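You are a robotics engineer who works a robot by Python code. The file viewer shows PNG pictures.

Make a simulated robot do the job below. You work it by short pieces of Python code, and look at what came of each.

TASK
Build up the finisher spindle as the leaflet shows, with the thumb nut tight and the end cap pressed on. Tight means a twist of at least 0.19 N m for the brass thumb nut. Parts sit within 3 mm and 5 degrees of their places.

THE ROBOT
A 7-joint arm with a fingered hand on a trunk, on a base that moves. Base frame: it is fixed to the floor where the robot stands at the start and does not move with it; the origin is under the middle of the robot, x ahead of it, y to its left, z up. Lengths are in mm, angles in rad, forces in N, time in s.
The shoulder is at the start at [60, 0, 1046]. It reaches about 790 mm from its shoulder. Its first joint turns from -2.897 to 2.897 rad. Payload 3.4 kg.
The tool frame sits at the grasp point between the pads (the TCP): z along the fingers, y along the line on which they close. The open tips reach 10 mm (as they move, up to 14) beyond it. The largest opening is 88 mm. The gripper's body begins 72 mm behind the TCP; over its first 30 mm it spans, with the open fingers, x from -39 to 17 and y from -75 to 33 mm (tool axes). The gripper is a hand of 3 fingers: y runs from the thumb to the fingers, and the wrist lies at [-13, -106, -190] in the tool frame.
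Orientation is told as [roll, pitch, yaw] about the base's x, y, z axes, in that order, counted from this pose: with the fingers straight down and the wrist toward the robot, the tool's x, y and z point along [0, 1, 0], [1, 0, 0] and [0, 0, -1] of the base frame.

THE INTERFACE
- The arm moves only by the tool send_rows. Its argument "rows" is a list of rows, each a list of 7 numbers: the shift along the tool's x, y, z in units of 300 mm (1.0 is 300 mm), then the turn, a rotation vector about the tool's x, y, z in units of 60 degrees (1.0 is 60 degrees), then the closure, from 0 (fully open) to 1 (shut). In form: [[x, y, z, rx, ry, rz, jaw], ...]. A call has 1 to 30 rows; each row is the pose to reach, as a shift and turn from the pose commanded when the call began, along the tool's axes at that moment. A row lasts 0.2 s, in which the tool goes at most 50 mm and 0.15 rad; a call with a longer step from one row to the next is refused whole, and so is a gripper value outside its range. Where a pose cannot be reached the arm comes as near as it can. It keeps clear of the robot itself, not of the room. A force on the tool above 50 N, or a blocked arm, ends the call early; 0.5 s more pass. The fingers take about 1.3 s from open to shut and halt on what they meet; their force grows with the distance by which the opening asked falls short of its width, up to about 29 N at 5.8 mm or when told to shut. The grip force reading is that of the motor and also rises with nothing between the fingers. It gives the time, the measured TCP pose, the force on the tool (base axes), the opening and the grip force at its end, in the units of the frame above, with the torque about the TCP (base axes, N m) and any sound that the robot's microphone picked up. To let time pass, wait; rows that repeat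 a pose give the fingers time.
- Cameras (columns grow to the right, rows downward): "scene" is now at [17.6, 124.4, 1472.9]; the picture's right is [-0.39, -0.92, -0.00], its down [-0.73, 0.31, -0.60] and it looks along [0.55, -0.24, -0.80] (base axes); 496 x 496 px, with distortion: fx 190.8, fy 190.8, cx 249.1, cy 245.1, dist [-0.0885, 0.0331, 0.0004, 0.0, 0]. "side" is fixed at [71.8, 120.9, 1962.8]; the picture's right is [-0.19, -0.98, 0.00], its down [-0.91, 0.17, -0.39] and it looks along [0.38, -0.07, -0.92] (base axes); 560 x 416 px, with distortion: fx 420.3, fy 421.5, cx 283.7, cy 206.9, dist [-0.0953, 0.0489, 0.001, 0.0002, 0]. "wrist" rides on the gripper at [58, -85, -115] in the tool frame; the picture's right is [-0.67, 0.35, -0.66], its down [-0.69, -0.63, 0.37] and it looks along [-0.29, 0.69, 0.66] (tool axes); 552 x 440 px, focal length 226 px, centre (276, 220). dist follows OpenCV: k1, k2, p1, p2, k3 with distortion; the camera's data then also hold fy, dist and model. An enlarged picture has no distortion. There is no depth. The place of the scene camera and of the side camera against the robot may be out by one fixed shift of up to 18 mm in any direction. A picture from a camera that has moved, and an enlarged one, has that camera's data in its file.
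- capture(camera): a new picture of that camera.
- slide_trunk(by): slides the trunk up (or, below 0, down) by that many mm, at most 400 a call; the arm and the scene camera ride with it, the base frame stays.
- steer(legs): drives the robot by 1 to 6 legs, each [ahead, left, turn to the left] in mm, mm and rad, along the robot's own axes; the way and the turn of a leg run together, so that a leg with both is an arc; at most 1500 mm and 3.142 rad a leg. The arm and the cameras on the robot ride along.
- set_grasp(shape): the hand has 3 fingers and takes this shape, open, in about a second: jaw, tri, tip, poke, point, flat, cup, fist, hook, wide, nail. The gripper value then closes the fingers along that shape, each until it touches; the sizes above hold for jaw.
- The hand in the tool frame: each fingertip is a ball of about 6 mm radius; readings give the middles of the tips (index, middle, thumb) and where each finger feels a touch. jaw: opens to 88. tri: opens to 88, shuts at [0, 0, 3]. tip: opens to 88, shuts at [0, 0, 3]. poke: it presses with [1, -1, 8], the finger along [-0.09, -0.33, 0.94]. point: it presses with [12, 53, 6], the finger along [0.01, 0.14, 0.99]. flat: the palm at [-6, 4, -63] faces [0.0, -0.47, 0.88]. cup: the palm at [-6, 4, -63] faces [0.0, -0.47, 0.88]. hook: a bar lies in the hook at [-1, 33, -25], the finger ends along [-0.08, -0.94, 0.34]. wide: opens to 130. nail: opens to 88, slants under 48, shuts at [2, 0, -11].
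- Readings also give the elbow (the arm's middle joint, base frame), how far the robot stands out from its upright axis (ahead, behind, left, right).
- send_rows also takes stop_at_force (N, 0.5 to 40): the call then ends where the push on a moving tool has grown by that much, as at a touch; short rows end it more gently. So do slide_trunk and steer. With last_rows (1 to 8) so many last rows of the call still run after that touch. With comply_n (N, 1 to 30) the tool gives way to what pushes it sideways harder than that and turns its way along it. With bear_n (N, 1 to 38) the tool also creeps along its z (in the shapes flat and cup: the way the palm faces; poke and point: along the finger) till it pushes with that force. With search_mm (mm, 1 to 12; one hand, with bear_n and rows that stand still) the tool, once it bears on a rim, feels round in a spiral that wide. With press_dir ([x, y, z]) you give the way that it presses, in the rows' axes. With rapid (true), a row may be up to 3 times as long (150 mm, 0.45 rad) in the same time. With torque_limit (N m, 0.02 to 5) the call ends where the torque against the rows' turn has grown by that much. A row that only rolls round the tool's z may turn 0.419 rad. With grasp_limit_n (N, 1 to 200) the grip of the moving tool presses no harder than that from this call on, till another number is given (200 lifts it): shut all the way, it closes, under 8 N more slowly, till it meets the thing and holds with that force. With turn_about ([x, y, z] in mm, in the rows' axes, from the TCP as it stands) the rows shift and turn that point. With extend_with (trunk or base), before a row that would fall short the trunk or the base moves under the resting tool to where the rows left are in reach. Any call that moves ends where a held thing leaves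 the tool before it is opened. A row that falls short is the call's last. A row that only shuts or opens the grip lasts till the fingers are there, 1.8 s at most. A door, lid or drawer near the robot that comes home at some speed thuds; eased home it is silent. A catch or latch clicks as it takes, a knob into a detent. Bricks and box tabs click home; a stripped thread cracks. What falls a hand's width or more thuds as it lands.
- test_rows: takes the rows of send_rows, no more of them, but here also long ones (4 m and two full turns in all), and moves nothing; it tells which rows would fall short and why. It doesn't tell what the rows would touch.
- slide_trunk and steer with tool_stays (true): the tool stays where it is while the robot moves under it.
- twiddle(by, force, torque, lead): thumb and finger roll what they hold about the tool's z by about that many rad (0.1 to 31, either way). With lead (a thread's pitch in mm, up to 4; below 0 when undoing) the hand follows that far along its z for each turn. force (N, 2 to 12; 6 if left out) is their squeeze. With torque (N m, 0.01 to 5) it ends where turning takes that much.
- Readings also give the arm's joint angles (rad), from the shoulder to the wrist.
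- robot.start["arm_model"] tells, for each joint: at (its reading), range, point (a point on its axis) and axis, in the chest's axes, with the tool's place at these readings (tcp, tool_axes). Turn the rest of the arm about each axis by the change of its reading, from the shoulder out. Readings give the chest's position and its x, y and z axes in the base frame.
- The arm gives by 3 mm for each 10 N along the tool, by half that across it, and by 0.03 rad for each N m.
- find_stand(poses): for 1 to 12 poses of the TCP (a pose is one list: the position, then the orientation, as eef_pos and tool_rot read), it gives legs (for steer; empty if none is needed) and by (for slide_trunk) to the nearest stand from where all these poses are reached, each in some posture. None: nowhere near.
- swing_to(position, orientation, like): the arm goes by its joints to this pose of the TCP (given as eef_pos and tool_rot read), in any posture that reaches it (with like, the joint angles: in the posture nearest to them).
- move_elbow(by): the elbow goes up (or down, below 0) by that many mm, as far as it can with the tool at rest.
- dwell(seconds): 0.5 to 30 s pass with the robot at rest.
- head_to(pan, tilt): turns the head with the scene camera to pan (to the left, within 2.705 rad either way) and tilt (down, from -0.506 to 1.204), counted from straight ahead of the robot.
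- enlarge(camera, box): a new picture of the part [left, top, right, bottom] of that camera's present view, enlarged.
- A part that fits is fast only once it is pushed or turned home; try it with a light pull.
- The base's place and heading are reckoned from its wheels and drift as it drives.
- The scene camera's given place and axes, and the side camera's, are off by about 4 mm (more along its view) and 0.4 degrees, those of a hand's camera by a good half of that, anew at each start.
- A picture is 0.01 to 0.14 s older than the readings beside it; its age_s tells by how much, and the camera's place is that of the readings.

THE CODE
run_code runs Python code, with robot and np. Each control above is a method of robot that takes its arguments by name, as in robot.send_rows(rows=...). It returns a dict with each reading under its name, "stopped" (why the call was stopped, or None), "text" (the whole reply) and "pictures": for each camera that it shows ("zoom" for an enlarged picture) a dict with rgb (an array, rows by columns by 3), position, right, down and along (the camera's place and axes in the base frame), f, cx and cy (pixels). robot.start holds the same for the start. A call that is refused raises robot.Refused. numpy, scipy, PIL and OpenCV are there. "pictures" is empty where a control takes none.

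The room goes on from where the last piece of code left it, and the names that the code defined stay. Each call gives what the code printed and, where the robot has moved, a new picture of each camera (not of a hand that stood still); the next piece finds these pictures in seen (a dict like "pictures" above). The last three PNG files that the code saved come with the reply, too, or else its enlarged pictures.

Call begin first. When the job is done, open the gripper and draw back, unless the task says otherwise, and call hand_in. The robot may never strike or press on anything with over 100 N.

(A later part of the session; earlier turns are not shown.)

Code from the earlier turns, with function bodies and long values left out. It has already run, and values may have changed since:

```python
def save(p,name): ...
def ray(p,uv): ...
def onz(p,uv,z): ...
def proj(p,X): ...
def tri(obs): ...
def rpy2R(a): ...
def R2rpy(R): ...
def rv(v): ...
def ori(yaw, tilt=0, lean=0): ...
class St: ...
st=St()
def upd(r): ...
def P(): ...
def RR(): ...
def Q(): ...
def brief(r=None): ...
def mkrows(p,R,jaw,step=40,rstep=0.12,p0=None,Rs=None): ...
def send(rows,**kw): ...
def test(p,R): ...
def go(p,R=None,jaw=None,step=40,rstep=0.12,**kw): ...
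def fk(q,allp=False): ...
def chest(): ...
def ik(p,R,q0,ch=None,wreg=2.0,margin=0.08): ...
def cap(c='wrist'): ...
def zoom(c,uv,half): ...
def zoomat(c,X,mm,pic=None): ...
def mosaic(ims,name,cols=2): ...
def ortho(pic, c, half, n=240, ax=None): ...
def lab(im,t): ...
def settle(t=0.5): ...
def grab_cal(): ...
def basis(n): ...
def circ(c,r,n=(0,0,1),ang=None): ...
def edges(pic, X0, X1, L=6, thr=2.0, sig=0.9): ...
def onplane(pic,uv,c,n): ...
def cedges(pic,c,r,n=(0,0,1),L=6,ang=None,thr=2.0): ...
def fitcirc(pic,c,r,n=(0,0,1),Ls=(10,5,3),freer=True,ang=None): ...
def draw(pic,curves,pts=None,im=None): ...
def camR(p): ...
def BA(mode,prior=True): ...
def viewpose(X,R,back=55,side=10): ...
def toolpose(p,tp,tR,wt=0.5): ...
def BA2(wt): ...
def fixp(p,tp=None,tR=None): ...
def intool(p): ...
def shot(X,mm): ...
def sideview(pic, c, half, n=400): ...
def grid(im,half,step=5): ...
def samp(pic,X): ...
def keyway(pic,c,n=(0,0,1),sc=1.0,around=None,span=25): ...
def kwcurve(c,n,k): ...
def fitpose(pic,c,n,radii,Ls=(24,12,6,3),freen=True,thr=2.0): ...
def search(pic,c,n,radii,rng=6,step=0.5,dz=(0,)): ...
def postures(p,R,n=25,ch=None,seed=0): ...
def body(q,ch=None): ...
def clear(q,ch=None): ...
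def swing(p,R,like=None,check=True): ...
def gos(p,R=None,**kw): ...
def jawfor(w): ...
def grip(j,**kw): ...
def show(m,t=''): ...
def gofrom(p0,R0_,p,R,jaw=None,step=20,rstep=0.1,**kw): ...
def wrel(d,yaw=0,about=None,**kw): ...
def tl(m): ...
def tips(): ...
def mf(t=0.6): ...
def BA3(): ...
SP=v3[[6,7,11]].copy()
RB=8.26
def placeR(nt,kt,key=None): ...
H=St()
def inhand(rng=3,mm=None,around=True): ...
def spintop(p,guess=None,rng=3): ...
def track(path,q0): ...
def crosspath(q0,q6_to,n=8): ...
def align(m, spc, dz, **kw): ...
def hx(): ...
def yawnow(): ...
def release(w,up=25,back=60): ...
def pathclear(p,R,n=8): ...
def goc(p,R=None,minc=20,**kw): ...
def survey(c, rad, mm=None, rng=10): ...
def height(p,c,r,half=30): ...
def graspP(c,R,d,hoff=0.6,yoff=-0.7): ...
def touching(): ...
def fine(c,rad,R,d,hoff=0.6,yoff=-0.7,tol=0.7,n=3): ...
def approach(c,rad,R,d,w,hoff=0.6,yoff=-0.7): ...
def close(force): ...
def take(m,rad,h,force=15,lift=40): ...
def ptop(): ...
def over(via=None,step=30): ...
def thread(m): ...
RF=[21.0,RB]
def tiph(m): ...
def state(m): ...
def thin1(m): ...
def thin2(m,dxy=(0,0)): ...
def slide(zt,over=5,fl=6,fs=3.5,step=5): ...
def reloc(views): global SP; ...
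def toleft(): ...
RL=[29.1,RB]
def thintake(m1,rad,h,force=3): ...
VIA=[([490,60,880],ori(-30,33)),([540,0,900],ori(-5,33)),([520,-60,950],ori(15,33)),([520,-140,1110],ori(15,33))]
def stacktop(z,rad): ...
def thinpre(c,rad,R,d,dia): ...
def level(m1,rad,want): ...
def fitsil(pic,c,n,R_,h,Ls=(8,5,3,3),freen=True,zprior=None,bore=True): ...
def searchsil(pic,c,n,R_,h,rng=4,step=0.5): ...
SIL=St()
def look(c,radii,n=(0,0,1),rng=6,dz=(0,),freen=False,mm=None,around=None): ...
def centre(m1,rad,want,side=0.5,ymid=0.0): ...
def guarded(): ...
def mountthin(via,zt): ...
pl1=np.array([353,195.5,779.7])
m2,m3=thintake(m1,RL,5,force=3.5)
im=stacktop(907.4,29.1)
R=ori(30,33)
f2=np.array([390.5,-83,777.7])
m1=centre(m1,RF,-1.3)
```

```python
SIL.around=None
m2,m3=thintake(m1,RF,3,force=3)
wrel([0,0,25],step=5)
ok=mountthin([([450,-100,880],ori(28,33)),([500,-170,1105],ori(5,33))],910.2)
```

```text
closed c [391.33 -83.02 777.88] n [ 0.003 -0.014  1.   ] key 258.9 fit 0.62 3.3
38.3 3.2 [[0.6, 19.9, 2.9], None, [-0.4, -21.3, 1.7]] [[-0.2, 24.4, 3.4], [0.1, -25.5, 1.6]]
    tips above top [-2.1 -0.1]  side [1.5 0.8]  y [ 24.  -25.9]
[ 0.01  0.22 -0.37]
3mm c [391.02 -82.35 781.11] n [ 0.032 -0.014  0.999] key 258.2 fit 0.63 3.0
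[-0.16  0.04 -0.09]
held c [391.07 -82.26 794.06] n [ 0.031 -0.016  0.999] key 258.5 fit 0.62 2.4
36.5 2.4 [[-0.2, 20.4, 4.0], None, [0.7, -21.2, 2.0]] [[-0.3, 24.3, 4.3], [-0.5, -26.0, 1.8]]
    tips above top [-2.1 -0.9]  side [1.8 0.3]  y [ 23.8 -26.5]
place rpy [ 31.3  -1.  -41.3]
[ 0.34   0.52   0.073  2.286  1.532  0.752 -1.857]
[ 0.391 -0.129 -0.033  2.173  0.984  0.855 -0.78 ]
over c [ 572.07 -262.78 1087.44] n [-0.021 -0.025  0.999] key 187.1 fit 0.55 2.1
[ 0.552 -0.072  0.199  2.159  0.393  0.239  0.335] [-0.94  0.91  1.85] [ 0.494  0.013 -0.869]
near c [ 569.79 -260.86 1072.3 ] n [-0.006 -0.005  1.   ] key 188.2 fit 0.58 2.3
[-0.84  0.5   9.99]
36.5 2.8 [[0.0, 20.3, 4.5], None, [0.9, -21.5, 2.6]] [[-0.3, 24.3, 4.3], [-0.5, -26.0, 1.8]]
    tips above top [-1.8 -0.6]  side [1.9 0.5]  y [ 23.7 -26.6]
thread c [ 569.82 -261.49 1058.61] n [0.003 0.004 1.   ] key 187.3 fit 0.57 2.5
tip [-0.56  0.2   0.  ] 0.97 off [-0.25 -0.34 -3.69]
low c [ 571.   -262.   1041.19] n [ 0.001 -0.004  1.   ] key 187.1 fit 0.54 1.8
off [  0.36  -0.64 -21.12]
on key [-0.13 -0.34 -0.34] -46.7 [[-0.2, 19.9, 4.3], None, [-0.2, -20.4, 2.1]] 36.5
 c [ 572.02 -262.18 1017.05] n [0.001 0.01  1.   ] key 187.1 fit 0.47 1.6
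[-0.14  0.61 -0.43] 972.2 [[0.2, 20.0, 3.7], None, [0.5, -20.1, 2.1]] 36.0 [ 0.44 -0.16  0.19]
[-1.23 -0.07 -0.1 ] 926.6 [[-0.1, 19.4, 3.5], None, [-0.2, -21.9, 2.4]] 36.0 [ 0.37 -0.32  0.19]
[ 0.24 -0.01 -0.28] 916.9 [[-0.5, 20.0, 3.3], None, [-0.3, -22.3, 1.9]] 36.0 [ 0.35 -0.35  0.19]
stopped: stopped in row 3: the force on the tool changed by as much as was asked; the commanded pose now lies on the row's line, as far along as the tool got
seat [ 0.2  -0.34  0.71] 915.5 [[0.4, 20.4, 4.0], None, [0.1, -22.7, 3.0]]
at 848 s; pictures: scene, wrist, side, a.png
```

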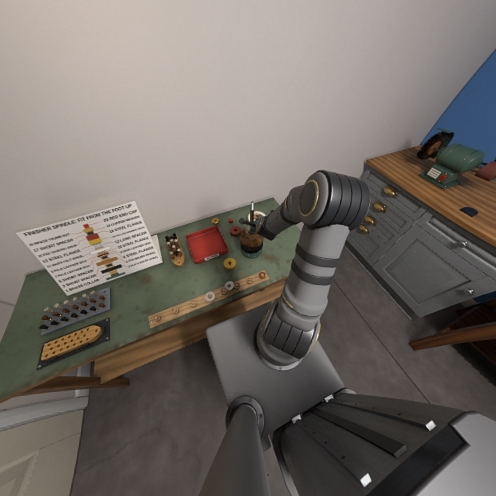

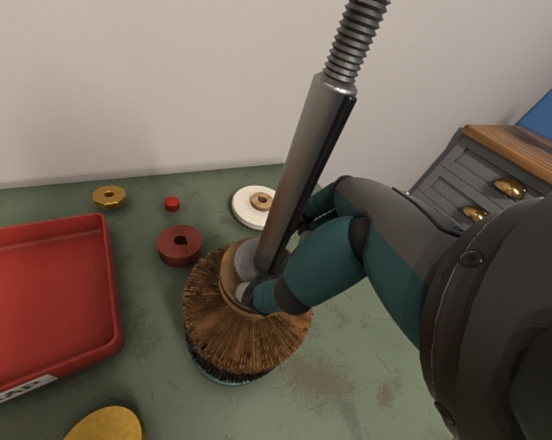

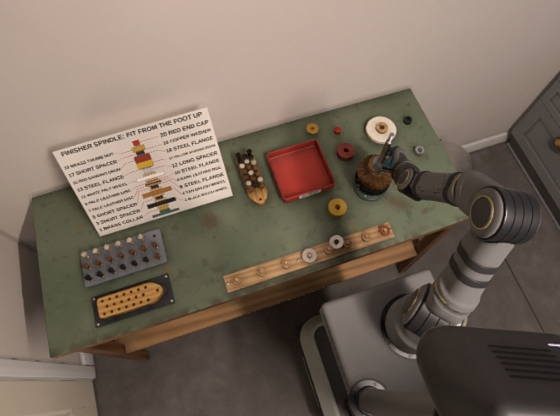

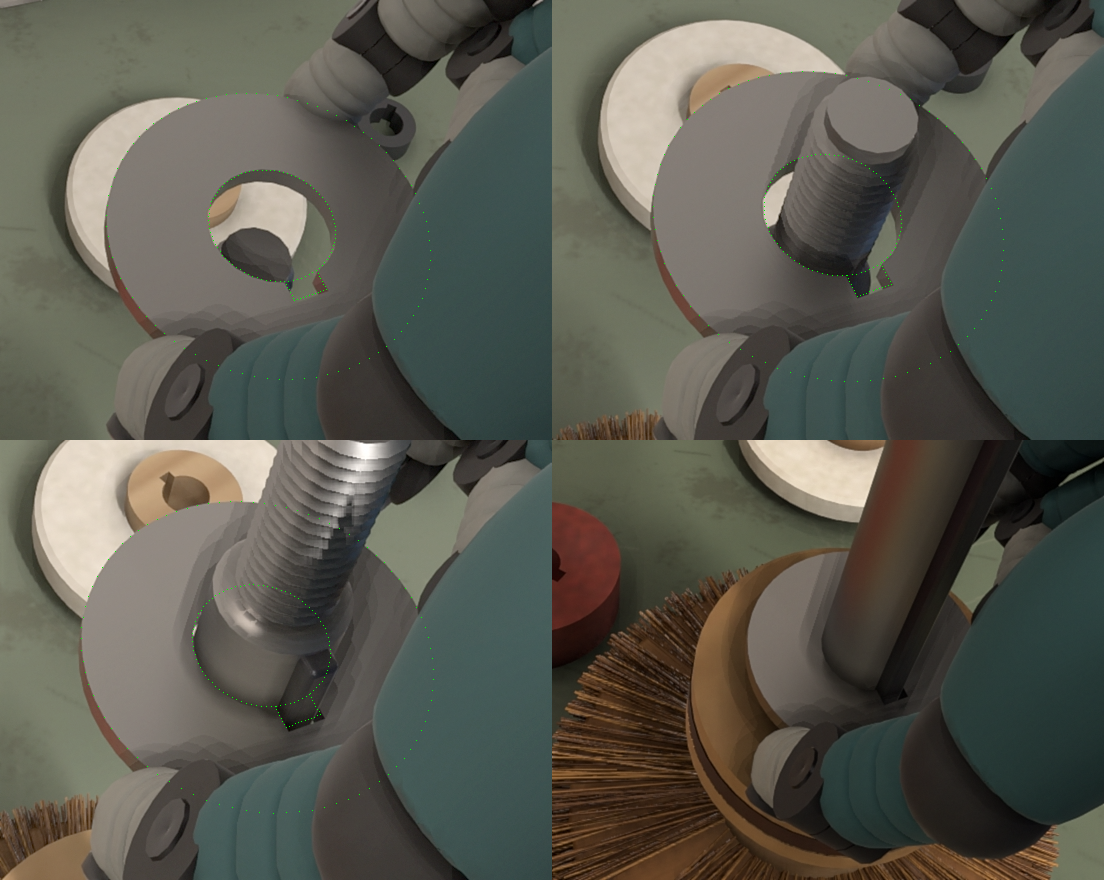

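```python
wrel([0,0,1.5]); release(60,up=20,back=70); im=stacktop(910.2,21); print(Q())
ims=[im]
goc([530,-350,1000],ori(-35,33)); settle(); print(Q())
SIL.h=None
PT={}
for n,c,r in [('white',(770,-343,795),22),('long',(662,-447,782),14.4),('sp3',(785,-450,772),14.4),('red',(708,-208,788),28)]:
    c,rr,p=survey(np.array(c,float),r,mm=55,rng=16); ang=keyway(p,c); print(n,round(ang[0],1),round(ang[2],1)); PT[n]=(c,rr,ang[0]); ims.append(draw(p,[circ(c,rr),circ(c,RB)]))
ims.append(zoomat('scene',[411,-112,768],45)['rgb'][:440])
mosaic(ims,'a.png',3)
```

```text
t 850.4 p [571.0, -262.1, 919.3] rot [0.511, -0.016, -0.73] F [0.0, 0.5, 0.1] T [0.03, 0.0, 0.0] w 62.8 g 0.0 
stack top 908.95
[ 1.347  0.347  0.829  2.389 -0.047 -0.264  0.417]
[ 1.96   0.571  1.363  2.234 -0.422  0.084  0.499]
bore [ 753.3 -350.8  795. ] 8.17 0.93 outer 19.76 0.98 => centre [ 756.6 -351.3  791.3] R 19.97
white 28.1 6.3
bore [ 656.3 -452.8  782. ] 8.19 0.94 outer 14.43 0.98 => centre [ 658.1 -454.   779. ] R 14.55
long 177.4 3.6
bore [ 782.4 -456.3  772. ] 8.2 0.99 outer 14.45 0.98 => centre [ 784.9 -457.4  769.3] R 14.56
sp3 322.1 5.5
bore [ 710.1 -212.1  788. ] 8.48 0.56 outer 28.38 0.64 => centre [ 703.4 -214.7  796.8] R 27.65
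red 339.4 2.0
at 857 s; pictures: scene, wrist, side, a.png
```

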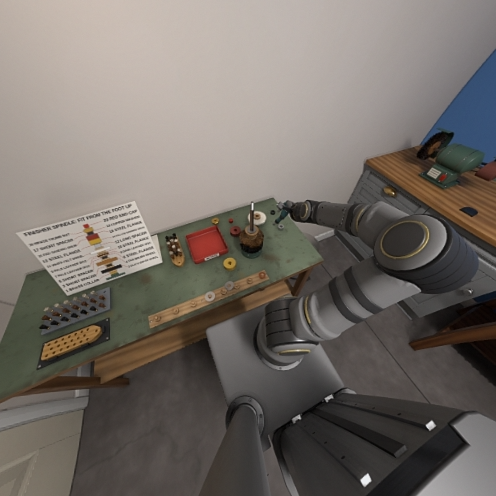

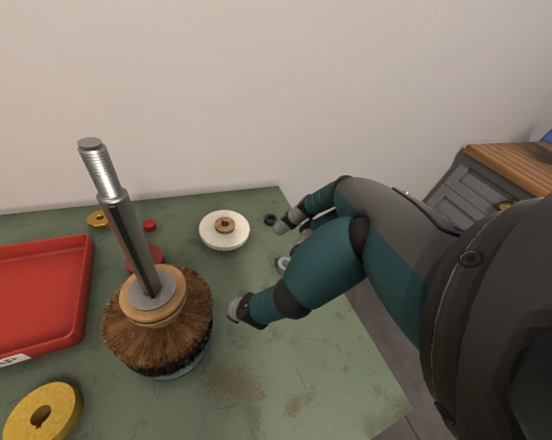

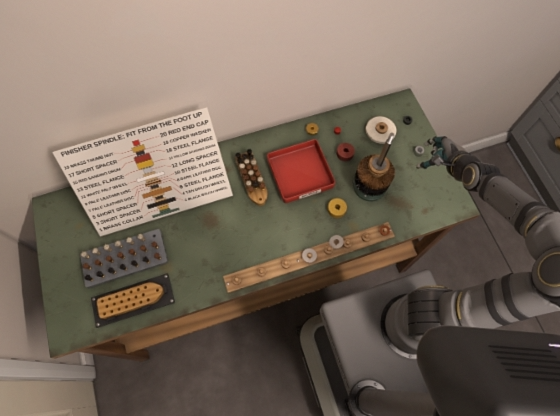

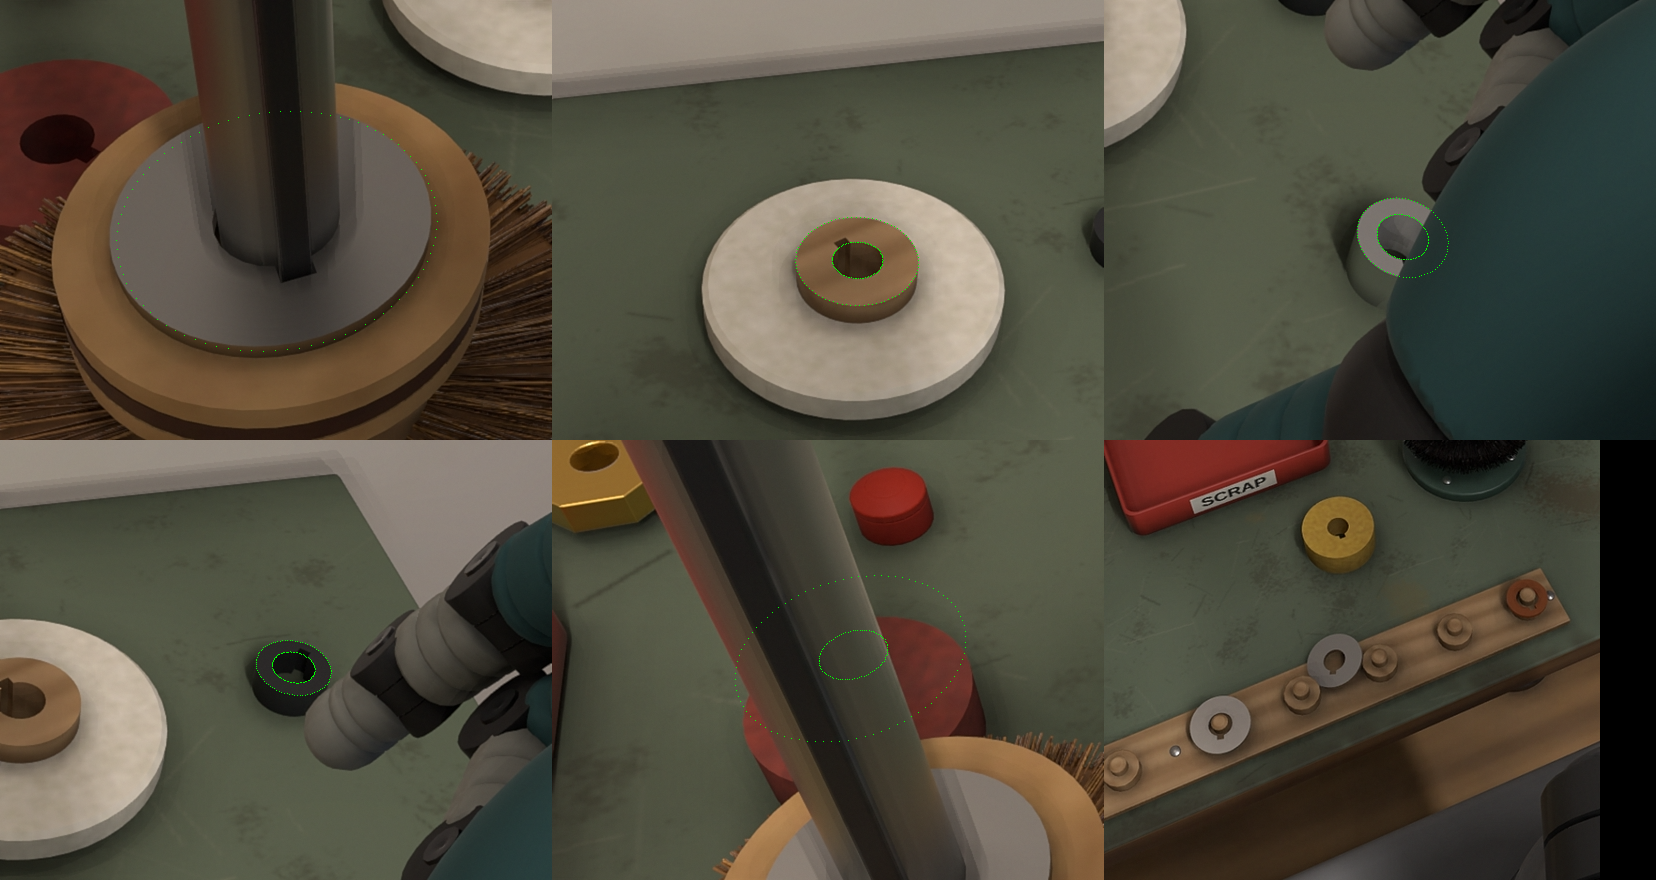

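```python
r=upd(robot.steer(legs=[[0,-168,0],[42,0,0]],stop_at_force=15)); brief(); print(r['robot x, y, heading'],r['chest position'],r['stands out'])
c,C=chest(); wh=PT['white'][0]
for p,y in [(wh,-55),(wh,-45),(wh+[0,0,60],-45),([550,-435,792],40),([550,-435,792],-30),(SP+[0,0,50],40),(SP+[0,0,50],48)]:
    print(p,y)
    ps=postures(p,ori(y,33),16)
    for sg in (1,-1):
        for m_,q,el in [o for o in ps if o[1][5]*sg>0][:1]: print('   ',round(m_,2),q.round(2),el.round(),clear(q))
```

```text
t 862.2 p [593.4, -515.4, 1000.9] rot [0.577, -0.002, -0.616] F [-0.3, -0.9, -0.1] T [0.01, 0.0, -0.03] w 62.8 g 0.0 
[123.5, -375.8, 0.12] [125.9, -375.9, 1105.1] [486.0, 279.0, 279.0, 267.0]
[ 756.64708649 -351.25835983  791.30511723] -55
    0.35 [-0.27  1.1  -0.35  1.6  -2.51  0.29 -2.32] [ 420. -288. 1194.] (-3, 453, 38)
    0.96 [ 0.06  1.06  0.04  1.6   0.82 -0.46  0.31] [ 430. -353. 1203.] (7, 453, 38)
[ 756.64708649 -351.25835983  791.30511723] -45
    0.18 [ 0.18  1.06  0.11  1.62 -2.68  0.41 -2.71] [ 430. -381. 1204.] (34, 464, 38)
    0.95 [ 0.07  1.05 -0.01  1.62  0.37 -0.38  0.62] [ 429. -359. 1205.] (31, 464, 38)
[ 756.64708649 -351.25835983  851.30511723] -45
    0.37 [ 0.79  1.16  0.89  1.71 -2.35  0.68  2.63] [ 396. -503. 1189.] (35, 470, 98)
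    0.85 [ 0.13  0.86  0.05  1.71  0.54 -0.31  0.4 ] [ 407. -370. 1248.] (32, 470, 98)
[550, -435, 792] 40
    0.95 [ 0.68  1.06  0.    1.6   0.94  1.06 -1.78] [ 393. -498. 1203.] (136, 582, 39)
    0.64 [ 0.7   1.06  0.03  1.6  -2.22 -1.05  1.37] [ 391. -502. 1203.] (136, 582, 39)
[550, -435, 792] -30
    0.23 [ 0.72  0.83  0.1   2.33  2.58  0.82 -2.42] [ 367. -488. 1255.] (143, 593, 39)
    0.23 [ 0.64  0.83  0.04  2.33 -0.57 -0.84  0.77] [ 373. -476. 1255.] (143, 593, 39)
[ 570.63353814 -261.35927466 1112.30688054] 40
    0.76 [ 0.01  0.18 -0.26  1.8   0.95  1.25 -1.01] [ 268. -369. 1355.] (62, 467, 280)
    0.62 [ 0.28  0.18  0.04  1.79 -2.24 -1.21  2.16] [ 266. -381. 1355.] (62, 467, 280)
[ 570.63353814 -261.35927466 1112.30688054] 48
    0.68 [ 0.22  0.26 -0.02  1.69  0.88  1.33 -1.05] [ 286. -380. 1348.] (62, 462, 280)
    0.58 [ 0.29  0.26  0.06  1.69 -2.28 -1.32  2.11] [ 285. -384. 1348.] (62, 462, 280)
at 862 s; pictures: scene, wrist, side
```

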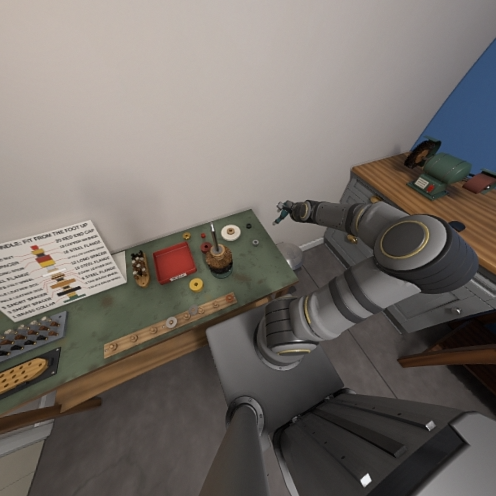

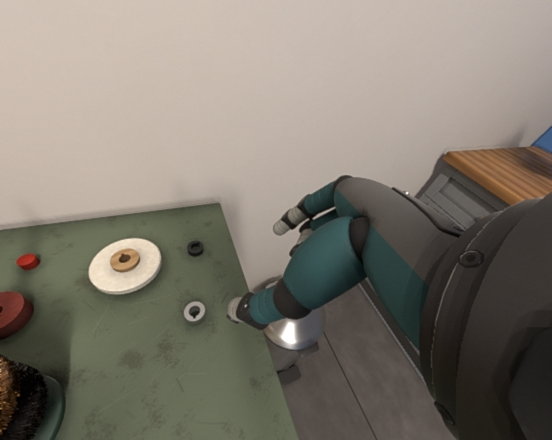

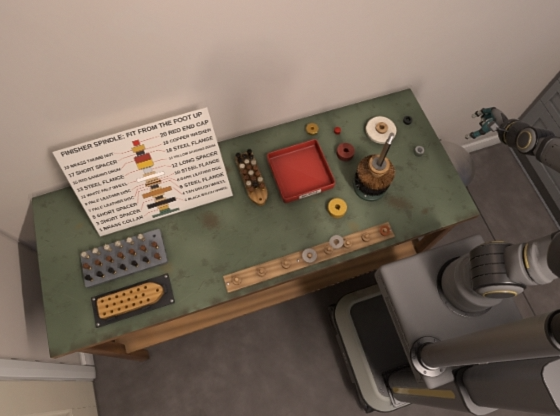

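```python
swing([580,-440,1000],ori(5,33),like=[0.6,0.3,0.05,2.0,-1.9,-0.6,1.7]); print(Q())
goc([560,-360,1120],ori(25,33)); print(Q())
SIL.h=None
pc=reloc([(viewpose(SP,ori(y,33),back=b,side=s),ori(y,33)) for y,b,s in [(30,55,15),(45,60,20),(38,55,12),(20,65,22)]]); print(Q())
goc([590,-420,1050],ori(10,33)); goc([620,-440,920],ori(-5,33)); print(Q())
R=ori(-33,33); goc([690,-400,880],R); print(Q(),clear(Q()))
goc(viewpose(wh,R,back=65,side=8),R,jaw=jawfor(52)); settle(); print(Q(),clear(Q()))
wh,rs,p=survey(wh,20,mm=55,rng=8); print(keyway(p,wh))
mosaic([draw(p,[circ(wh,rs),circ(wh,RB)]),height(p,wh,rs)],'a.png')
```

```text
swing [ 0.68  0.3  -0.01  2.05 -2.01 -0.91  1.88] 0.0 clear [176 640 220]
[ 0.689  0.298  0.     2.042 -2.012 -0.904  1.89 ]
[ 0.571  0.086  0.052  1.892 -2.241 -1.223  2.15 ]
[ 0.65 -1.65  0.  ] 0.98
[ 1.49 -2.44  0.  ] 1.0
[ 1.53 -2.    0.  ] 1.0
[ 0.79 -1.84  0.  ] 1.0
SP [ 571.75 -263.34 1062.31] [0.4  0.29 0.  ]
[ 0.463 -0.075  0.11   2.115 -2.168 -1.004  2.248]
[ 0.625  0.546  0.01   2.012 -1.658 -0.693  1.655]
[ 0.26   0.656 -0.045  2.004 -0.51  -0.393  1.161] (75, 542, 126)
[ 0.038  0.838 -0.115  1.847 -0.232 -0.391  1.068] (49, 476, 87)
bore [ 757.4 -353.3  791.3] 8.26 0.95 outer 19.92 1.0 => centre [ 757.4 -353.3  791.3] R 19.92
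(np.float64(27.78415741165199), array([0.8847099 , 0.46614203, 0.        ]), np.float32(7.684673))
at 877 s; pictures: scene, wrist, side, a.png
```

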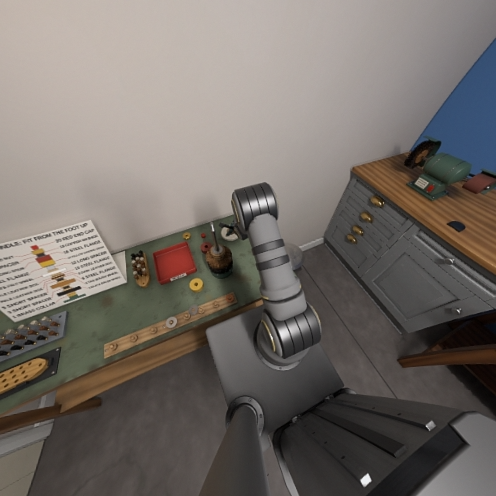

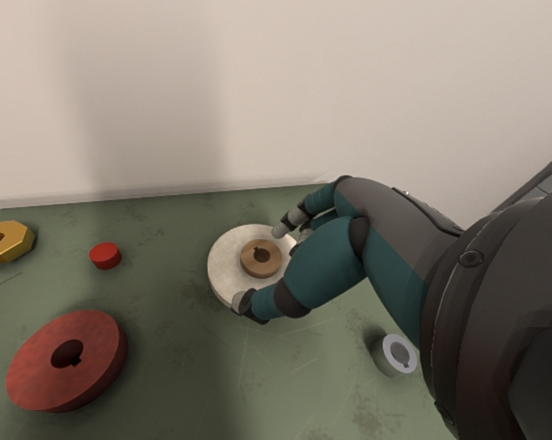

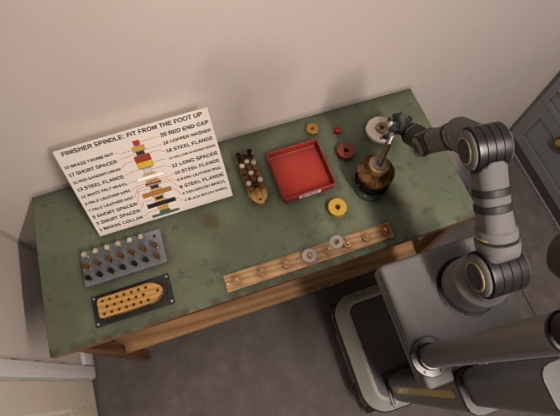

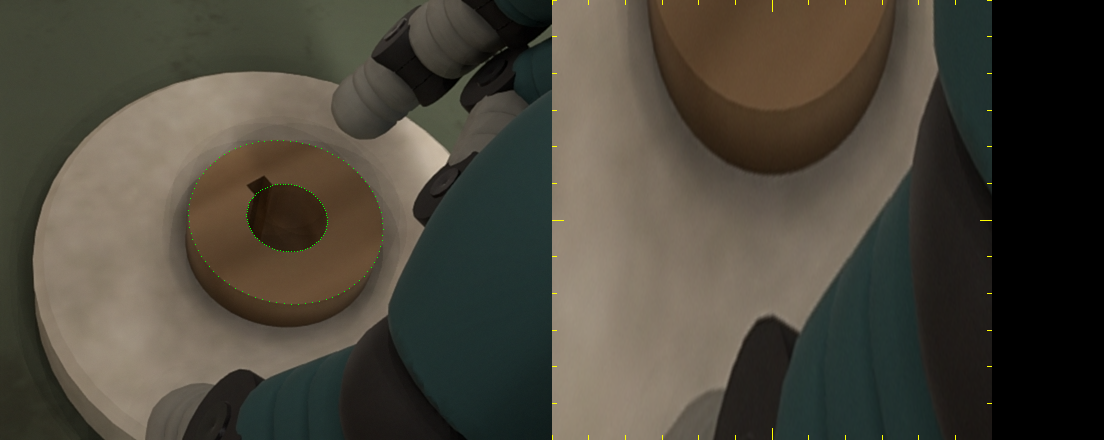

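```python
src23=r'''
def hubtake(c,rad,R,h,force=12):
    dia=2*rad[0]
    m=approach(c,rad,R,-4.0,dia+9,hoff=0.3,yoff=-0.3); state(m)
    r=wrel([0,0,-4.5],step=0.6,stop_at_force=2.5); f=mf(); m0=look(m['c'],rad,rng=2); show(m0); print(f); state(m0)
    H.ct,H.nt,H.kt=tl(m0); H.rad=rad; H.h=h
    grip(1.0,grasp_limit_n=3)
    for i in range(6):
        f=mf(0.8)
        if st.r['grasp_force']>2.2: break
    wrel([0,0,-0.8]); f=mf(); m=inhand(); print(f); state(m)
    close(force); m=inhand(); show(m); state(m)
    r=wrel([0,0,8],step=2,stop_at_force=10); print(mf(1.5)); m=inhand(); show(m); state(m)
    print(mf(2.5)); m=inhand(); show(m); state(m)
    return m0,m
'''
exec(src23)
RH=[19.95,RB]
m0,m1=hubtake(wh,RH,R,32,force=10)
mosaic([m0['im'],m1['im']],'a.png')
```

```text
err [ 0.05 -0.65 -2.49] F [-0.1  -0.25 -0.15] None 0.74
err [ 0.47  0.1  -0.89] F [-0.04 -0.36  0.16] None 0.77
err [-0.5   0.05  0.46] F [-0.47  0.18 -0.1 ] None 0.76
48.4 0.0 None [[-0.1, 30.3, 3.7], [-0.6, -31.1, 2.3]]
    tips above top [0.4 1.2]  side [1.9 0.7]  y [ 31.  -30.4]
stopped: stopped in row 8: the force on the tool changed by as much as was asked; the commanded pose now lies on the row's line, as far along as the tool got
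 c [ 757.13 -352.68  792.09] n [0.001 0.001 1.   ] key 27.7 fit 0.76 6.9
[ 0.14 -0.02  1.88]
48.8 0.1 [None, None, [-4.7, -34.1, 8.7]] [[0.2, 31.0, 2.4], [0.4, -31.1, 3.2]]
    tips above top [-0.5 -1.1]  side [1.  1.6]  y [ 31.6 -30.5]
[-0.33 -0.46  2.99]
36.2 2.9 [[-2.2, 21.1, 5.1], None, [-1.0, -22.3, 3.7]] [[0.5, 22.8, 3.0], [1.0, -26.0, 2.1]]
    tips above top [-0.7  0.1]  side [2.  1.9]  y [ 23.6 -25.2]
grip [-0.41 -0.21  2.59] 34.0 10.0 [[-1.0, 18.7, 3.5], None, [-0.5, -21.8, 2.7]]
 c [ 758.18 -352.83  790.95] n [0.002 0.001 1.   ] key 27.5 fit 0.73 3.1
34.0 10.0 [[-1.0, 18.7, 3.5], None, [-0.5, -21.8, 2.7]] [[-0.2, 21.4, 2.9], [1.0, -25.4, 1.4]]
    tips above top [-1.2  0.6]  side [1.3 1.4]  y [ 22.1 -24.7]
[ 0.02 -0.05 -0.51]
 c [ 757.   -353.67  797.25] n [-0.004 -0.006  1.   ] key 28.4 fit 0.74 3.0
32.8 10.6 [[0.6, 17.8, 2.7], None, [0.2, -20.8, 2.0]] [[-0.2, 21.4, 2.9], [-0.1, -25.1, 1.6]]
    tips above top [-0.7  0.4]  side [1.8 1.2]  y [ 22.2 -24.3]
[-0.2   0.06 -0.61]
 c [ 756.99 -353.25  797.35] n [-0.002 -0.011  1.   ] key 27.3 fit 0.72 3.1
32.8 9.9 [[-0.1, 17.9, 1.9], None, [0.7, -20.8, 2.3]] [[-1.3, 20.5, 2.7], [1.1, -24.8, 2.7]]
    tips above top [-1.1 -0.1]  side [0.4 2.4]  y [ 21.5 -23.8]
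at 895 s; pictures: scene, wrist, side, a.png
```

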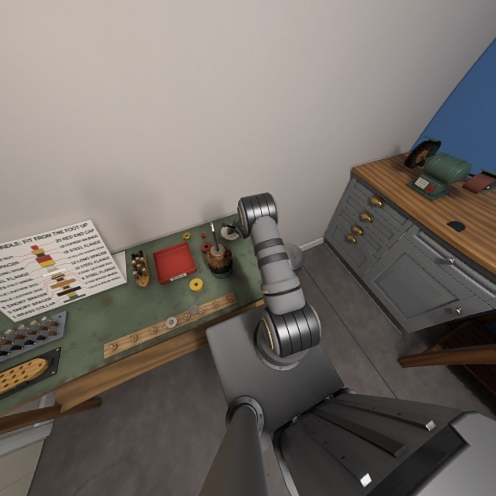

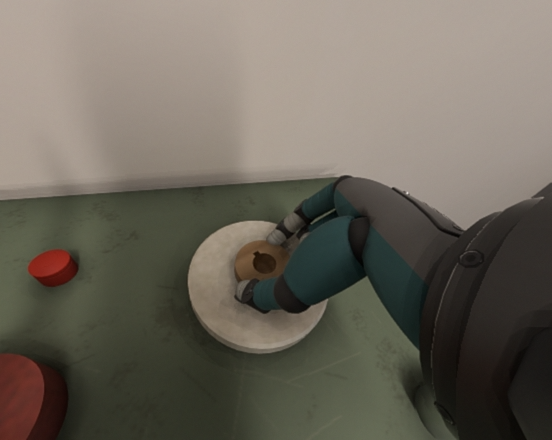

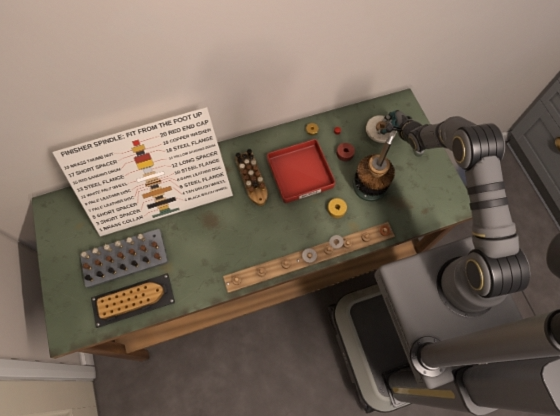

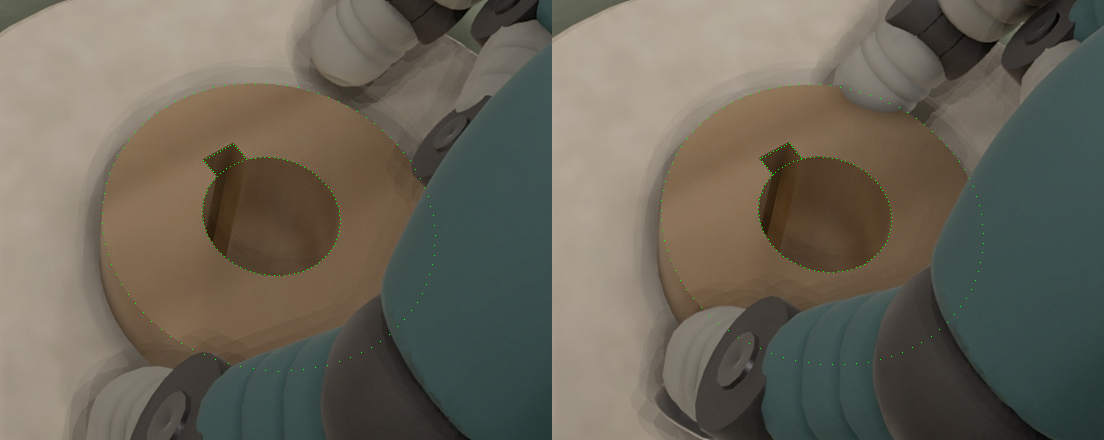

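```python
wrel([0,0,28],step=5)
goc([670,-405,828],ori(-5,33),step=15,rstep=0.05); print(Q(),st.r['touch'])
goc([552,-437,828],ori(55,33),step=15,rstep=0.05); print(Q(),st.r['touch']); settle()
m=inhand(); show(m); state(m)
r=wrel([0,0,-(ptop()-795)],step=4,stop_at_force=3); r=wrel([0,0,-7],step=1,stop_at_force=2.2); print(mf(),ptop())
m=inhand(); show(m)
grip(jawfor(54)); settle(); wrel([0,0,45],step=8); settle(); m=look(m['c'],RH,rng=3); show(m); wh=m['c']; mosaic([m['im']],'a.png')
```

```text
[ 0.702  0.916  0.257  1.787 -1.475 -0.483  1.4  ] [[1.0, 17.9, 3.9], None, [0.0, -21.0, 1.9]]
[ 0.628  1.038  0.009  1.461 -2.405 -1.248  1.408] [[0.1, 18.2, 2.8], None, [1.8, -20.6, 2.1]]
 c [ 550.95 -439.46  825.12] n [0.017 0.001 1.   ] key 115.6 fit 0.72 2.8
33.0 9.6 [[-0.1, 17.4, 3.0], None, [-0.1, -22.1, 2.4]] [[-1.3, 20.5, 2.7], [1.1, -24.8, 2.7]]
    tips above top [-1.  -0.1]  side [0.8 2.8]  y [ 21.4 -23.9]
stopped: stopped in row 7: the force on the tool changed by as much as was asked; the commanded pose now lies on the row's line, as far along as the tool got
[-0.54  0.24  0.58] 792.7395276196874
 c [ 551.19 -439.86  792.45] n [0.002 0.004 1.   ] key 115.6 fit 0.72 2.9
 c [ 550.4  -439.26  790.48] n [-0.     0.001  1.   ] key 116.0 fit 0.4 5.8
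at 914 s; pictures: scene, wrist, side, a.png
```

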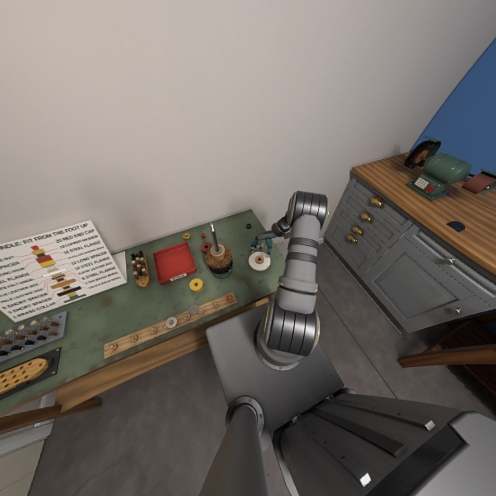

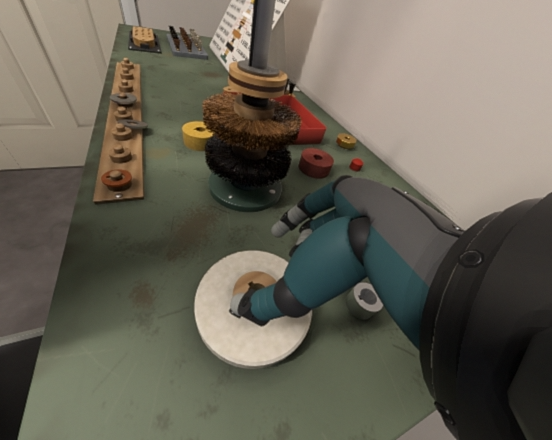

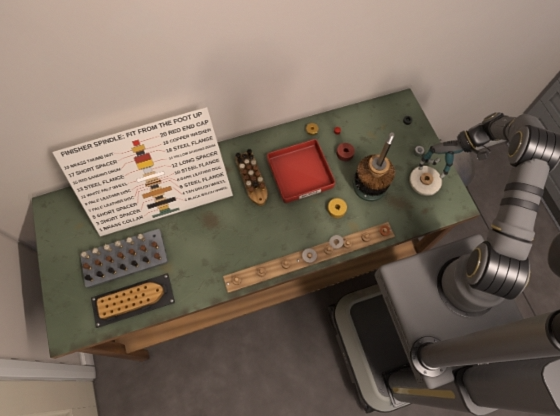

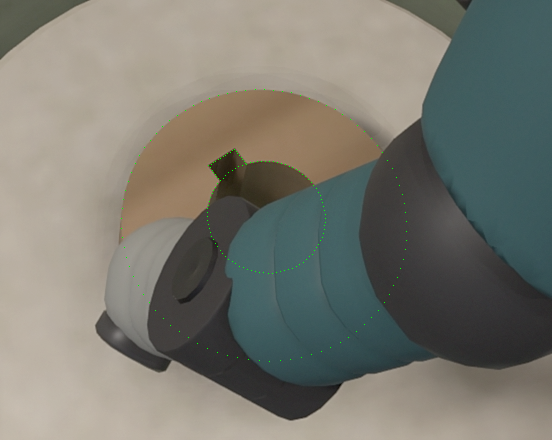

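```python
KEY=187.0; wh[2]=791.5
R=ori(-27,33); goc(wh+[0,0,45],R); print(Q()); settle(); m=look(wh,RH,rng=3); show(m)
m0,m1=hubtake(wh,RH,R,32,force=10)
mosaic([m0['im'],m1['im']],'a.png')
```

```text
[ 0.815  0.646  0.175  2.386 -0.724 -0.675  0.826]
 c [ 551.09 -439.9   790.82] n [0.    0.001 1.   ] key 100.8 fit 0.43 2.8
err [ 0.98 -0.15 -4.77] F [ 0.11 -0.18 -0.19] None 0.76
err [-0.31  0.14 -1.03] F [ 0.03 -0.35 -0.22] None 0.76
err [-0.35 -0.87  0.27] F [ 0.34 -0.26  0.13] None 0.75
err [0.24 0.05 0.47] F [ 0.16 -0.24  0.17] None 0.77
48.6 0.0 None [[0.0, 30.3, 3.0], [-0.4, -31.1, 2.9]]
    tips above top [1.2 0.7]  side [1.2 0.8]  y [ 30.4 -31. ]
stopped: stopped in row 8: the force on the tool changed by as much as was asked; the commanded pose now lies on the row's line, as far along as the tool got
 c [ 550.51 -439.56  791.58] n [-0.006  0.005  1.   ] key 115.7 fit 0.8 6.5
[ 0.45 -0.27  0.78]
48.1 0.0 [None, None, [-5.4, -33.6, 8.9]] [[0.0, 30.3, 3.0], [-0.4, -30.8, 1.9]]
    tips above top [-1.3 -0.4]  side [0.9 0. ]  y [ 30.9 -30.2]
[ 0.35 -0.2   3.07]
37.8 3.0 [[-1.7, 21.0, 5.0], None, [-0.7, -24.5, 4.6]] [[0.3, 23.6, 3.2], [1.4, -25.8, 1.1]]
    tips above top [-1.3  0.8]  side [0.9 0.6]  y [ 23.8 -25.6]
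grip [ 0.3  -0.19  4.  ] 35.3 10.2 [[-1.3, 20.6, 3.7], None, [0.0, -22.2, 4.4]]
 c [ 551.33 -440.07  791.07] n [0.001 0.003 1.   ] key 114.7 fit 0.74 2.8
35.3 10.2 [[-1.3, 20.6, 3.7], None, [0.0, -22.2, 4.4]] [[-0.2, 23.1, 2.9], [1.3, -24.9, 2.6]]
    tips above top [-1.1 -0.2]  side [0.5 1.6]  y [ 23.3 -24.7]
[-0.24  0.13 -0.81]
 c [ 551.45 -439.66  797.21] n [-0.006  0.009  1.   ] key 114.7 fit 0.73 2.8
33.3 9.9 [[-1.3, 18.8, 3.1], None, [0.2, -21.1, 2.6]] [[-0.3, 21.7, 2.8], [-0.4, -25.0, 3.9]]
    tips above top [-0.6 -1.3]  side [0.9 1.4]  y [ 21.9 -24.8]
[ 0.06 -0.01 -0.86]
 c [ 551.42 -439.65  797.26] n [-0.006  0.008  1.   ] key 114.8 fit 0.71 2.7
33.3 10.0 [[-1.1, 18.9, 2.3], None, [0.3, -20.4, 2.7]] [[-0.3, 21.7, 2.8], [-0.4, -25.0, 3.9]]
    tips above top [-0.6 -1.4]  side [0.9 1.4]  y [ 22.  -24.7]
at 936 s; pictures: scene, wrist, side, a.png
```

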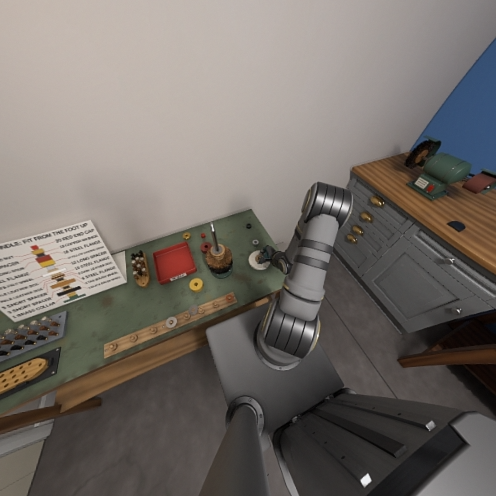

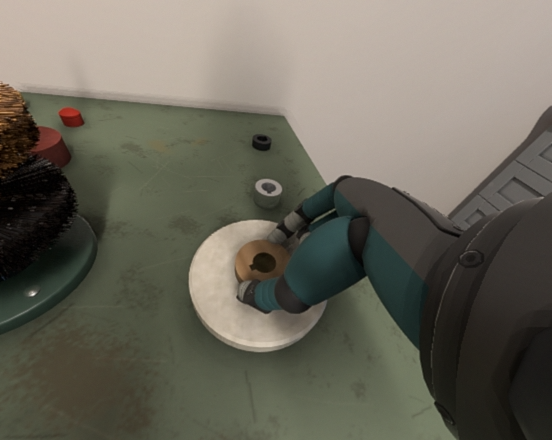

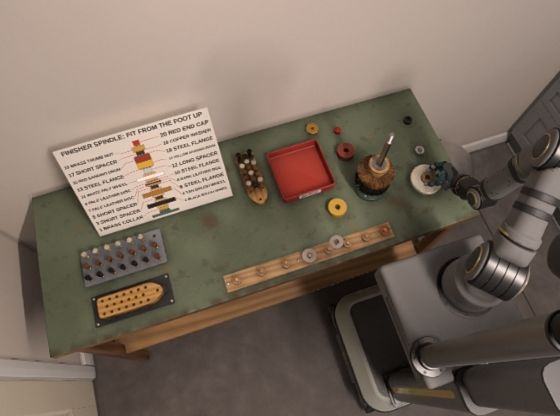

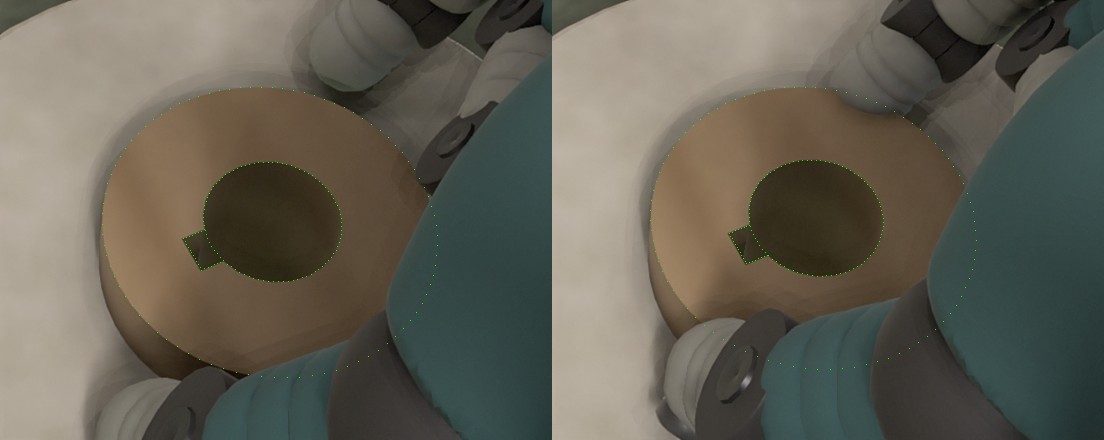

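```python
wrel([0,0,30],step=5)
m=over([([560,-435,860],ori(10,33)),([560,-410,1125],ori(40,33))],step=20); state(m); ims=[m['im']]
ok=thread(m)
m=guarded(); show(m); ims.append(m['im'])
if ok:
    ok=slide(941.0); ims.append(zoom('wrist',(255,265),90))
mosaic(ims,'a.png')
```

```text
place rpy [33.3  0.3 45.1]
[ 0.841  0.712  0.134  2.014 -1.869 -0.782  1.424]
[ 0.663  0.298  0.066  1.6   -2.353 -1.508  1.998]
over c [ 571.67 -261.94 1119.97] n [ 0.017 -0.001  1.   ] key 186.7 fit 0.72 3.2
[ 0.478  0.248  0.272  1.689 -2.327 -1.286  2.183] [-0.97  0.15  1.61] [ 0.543  0.006 -0.84 ]
near c [ 570.99 -265.26 1099.37] n [-0.001 -0.004  1.   ] key 186.8 fit 0.73 3.1
[-0.76 -1.92 37.07]
33.8 9.8 [[-0.2, 18.4, 2.4], None, [-0.6, -19.6, 1.9]] [[-0.1, 21.8, 2.1], [0.6, -23.5, 1.7]]
    tips above top [0.2 0.6]  side [1.  1.4]  y [ 21.7 -23.6]
thread c [ 572.85 -262.28 1068.48] n [0.002 0.002 1.   ] key 186.9 fit 0.74 2.2
off [1.1  1.06 6.17]
on key [-0.16  0.09 -0.83] -49.7
 c [ 572.03 -264.18 1044.46] n [ 0.019 -0.014  1.   ] key 186.9 fit 0.58 2.6
[-1.73  0.79  0.08] 999.7 [[-1.2, 19.1, 2.6], None, [-0.1, -21.4, 2.4]] 34.5 [-2.26 -1.05  1.89]
[-0.8   0.05 -0.4 ] 954.4 [[-0.7, 18.8, 3.6], None, [-0.3, -19.8, 2.6]] 33.5 [-2.25 -0.96  1.8 ]
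[-0.06  0.47 -0.73] 947.1 [[-1.7, 19.2, 3.0], None, [0.4, -20.7, 1.4]] 33.8 [-2.24 -0.94  1.78]
stopped: stopped in row 11: the force on the tool changed by as much as was asked; the commanded pose now lies on the row's line, as far along as the tool got
seat [-0.44 -0.04  2.19] 940.9 [[0.6, 19.1, 2.5], None, [0.2, -20.9, 3.1]]
at 966 s; pictures: scene, wrist, side, a.png
```

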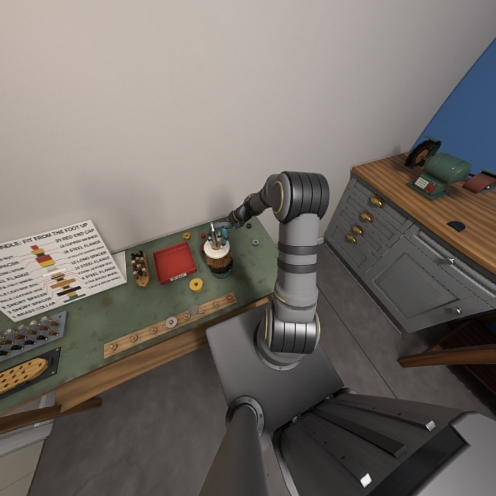

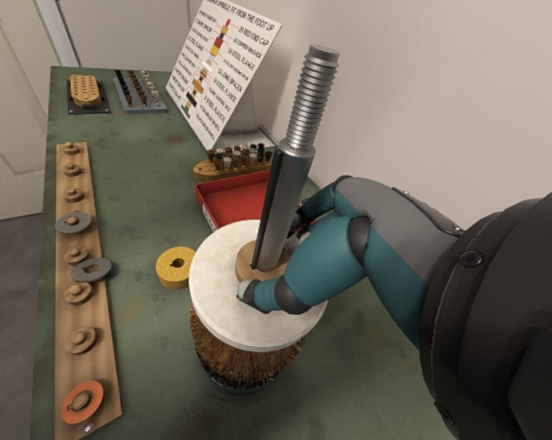

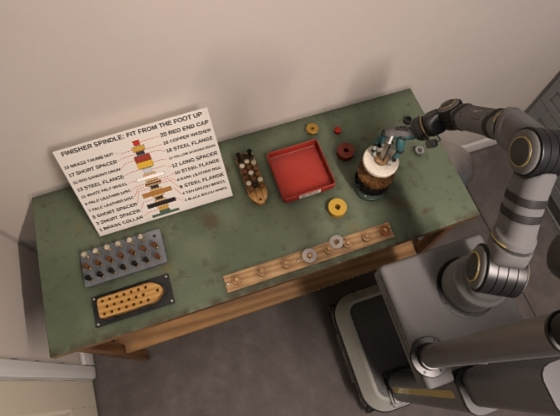

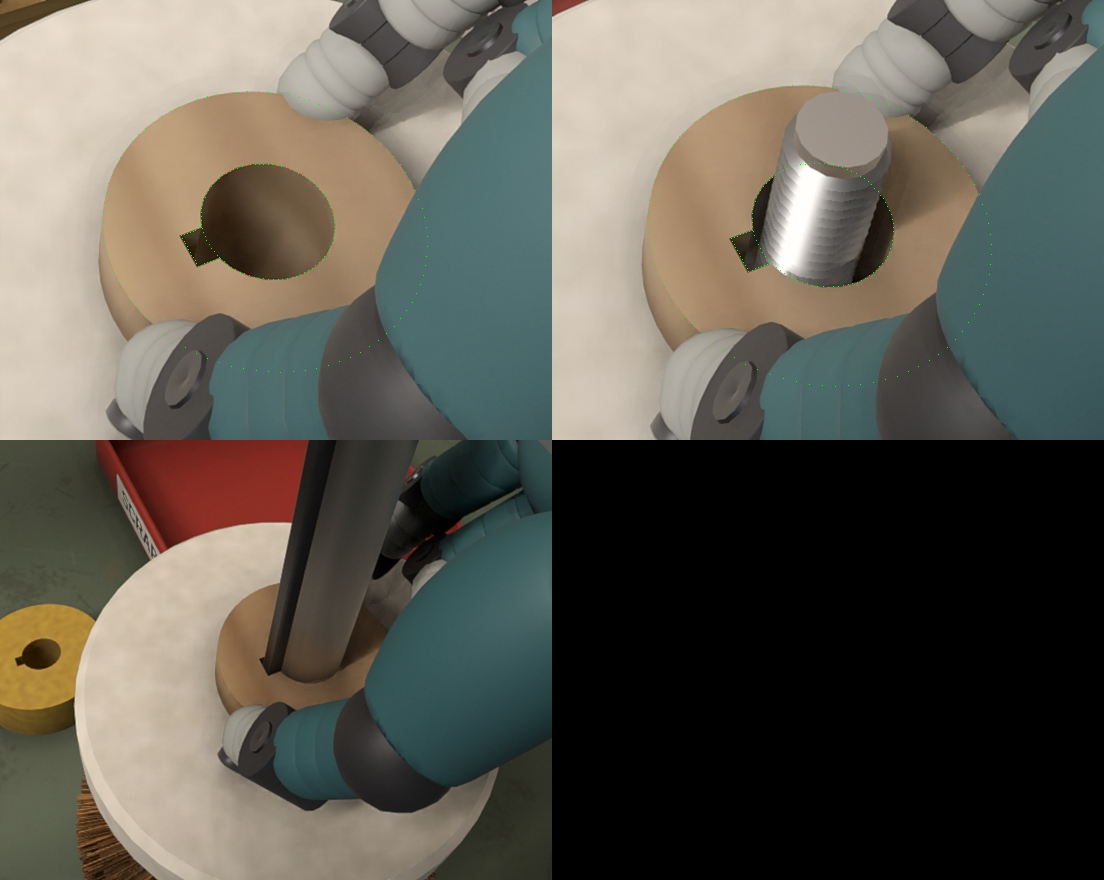

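```python
wrel([0,0,1]); release(56,up=22,back=80)
R=ori(15,33); lg=PT['long'][0]+[1,-2,0]
goc([630,-430,950],ori(25,33)); goc(viewpose(lg,R,back=60,side=8),R,jaw=jawfor(46)); settle(); print(Q(),clear(Q()))
lg,rs,p=survey(lg,14.4,mm=35,rng=8); print(keyway(p,lg))
mosaic([draw(p,[circ(lg,rs),circ(lg,RB)]),height(p,lg,rs)],'a.png')
```

```text
t 968.0 p [571.1, -261.6, 943.6] rot [0.571, -0.002, 0.801] F [-1.0, -0.1, -0.3] T [-0.01, 0.0, -0.01] w 56.4 g 0.1 
[ 0.787  1.018  0.117  1.524 -2.082 -0.873  1.642] (214, 645, 71)
bore [ 659.7 -454.7  779. ] 8.31 0.96 outer 14.53 1.0 => centre [ 659.1 -455.   780. ] R 14.45
(np.float64(177.86244171988415), array([-0.99930416,  0.03729878,  0.        ]), np.float32(11.749083))
at 977 s; pictures: scene, wrist, side, a.png
```

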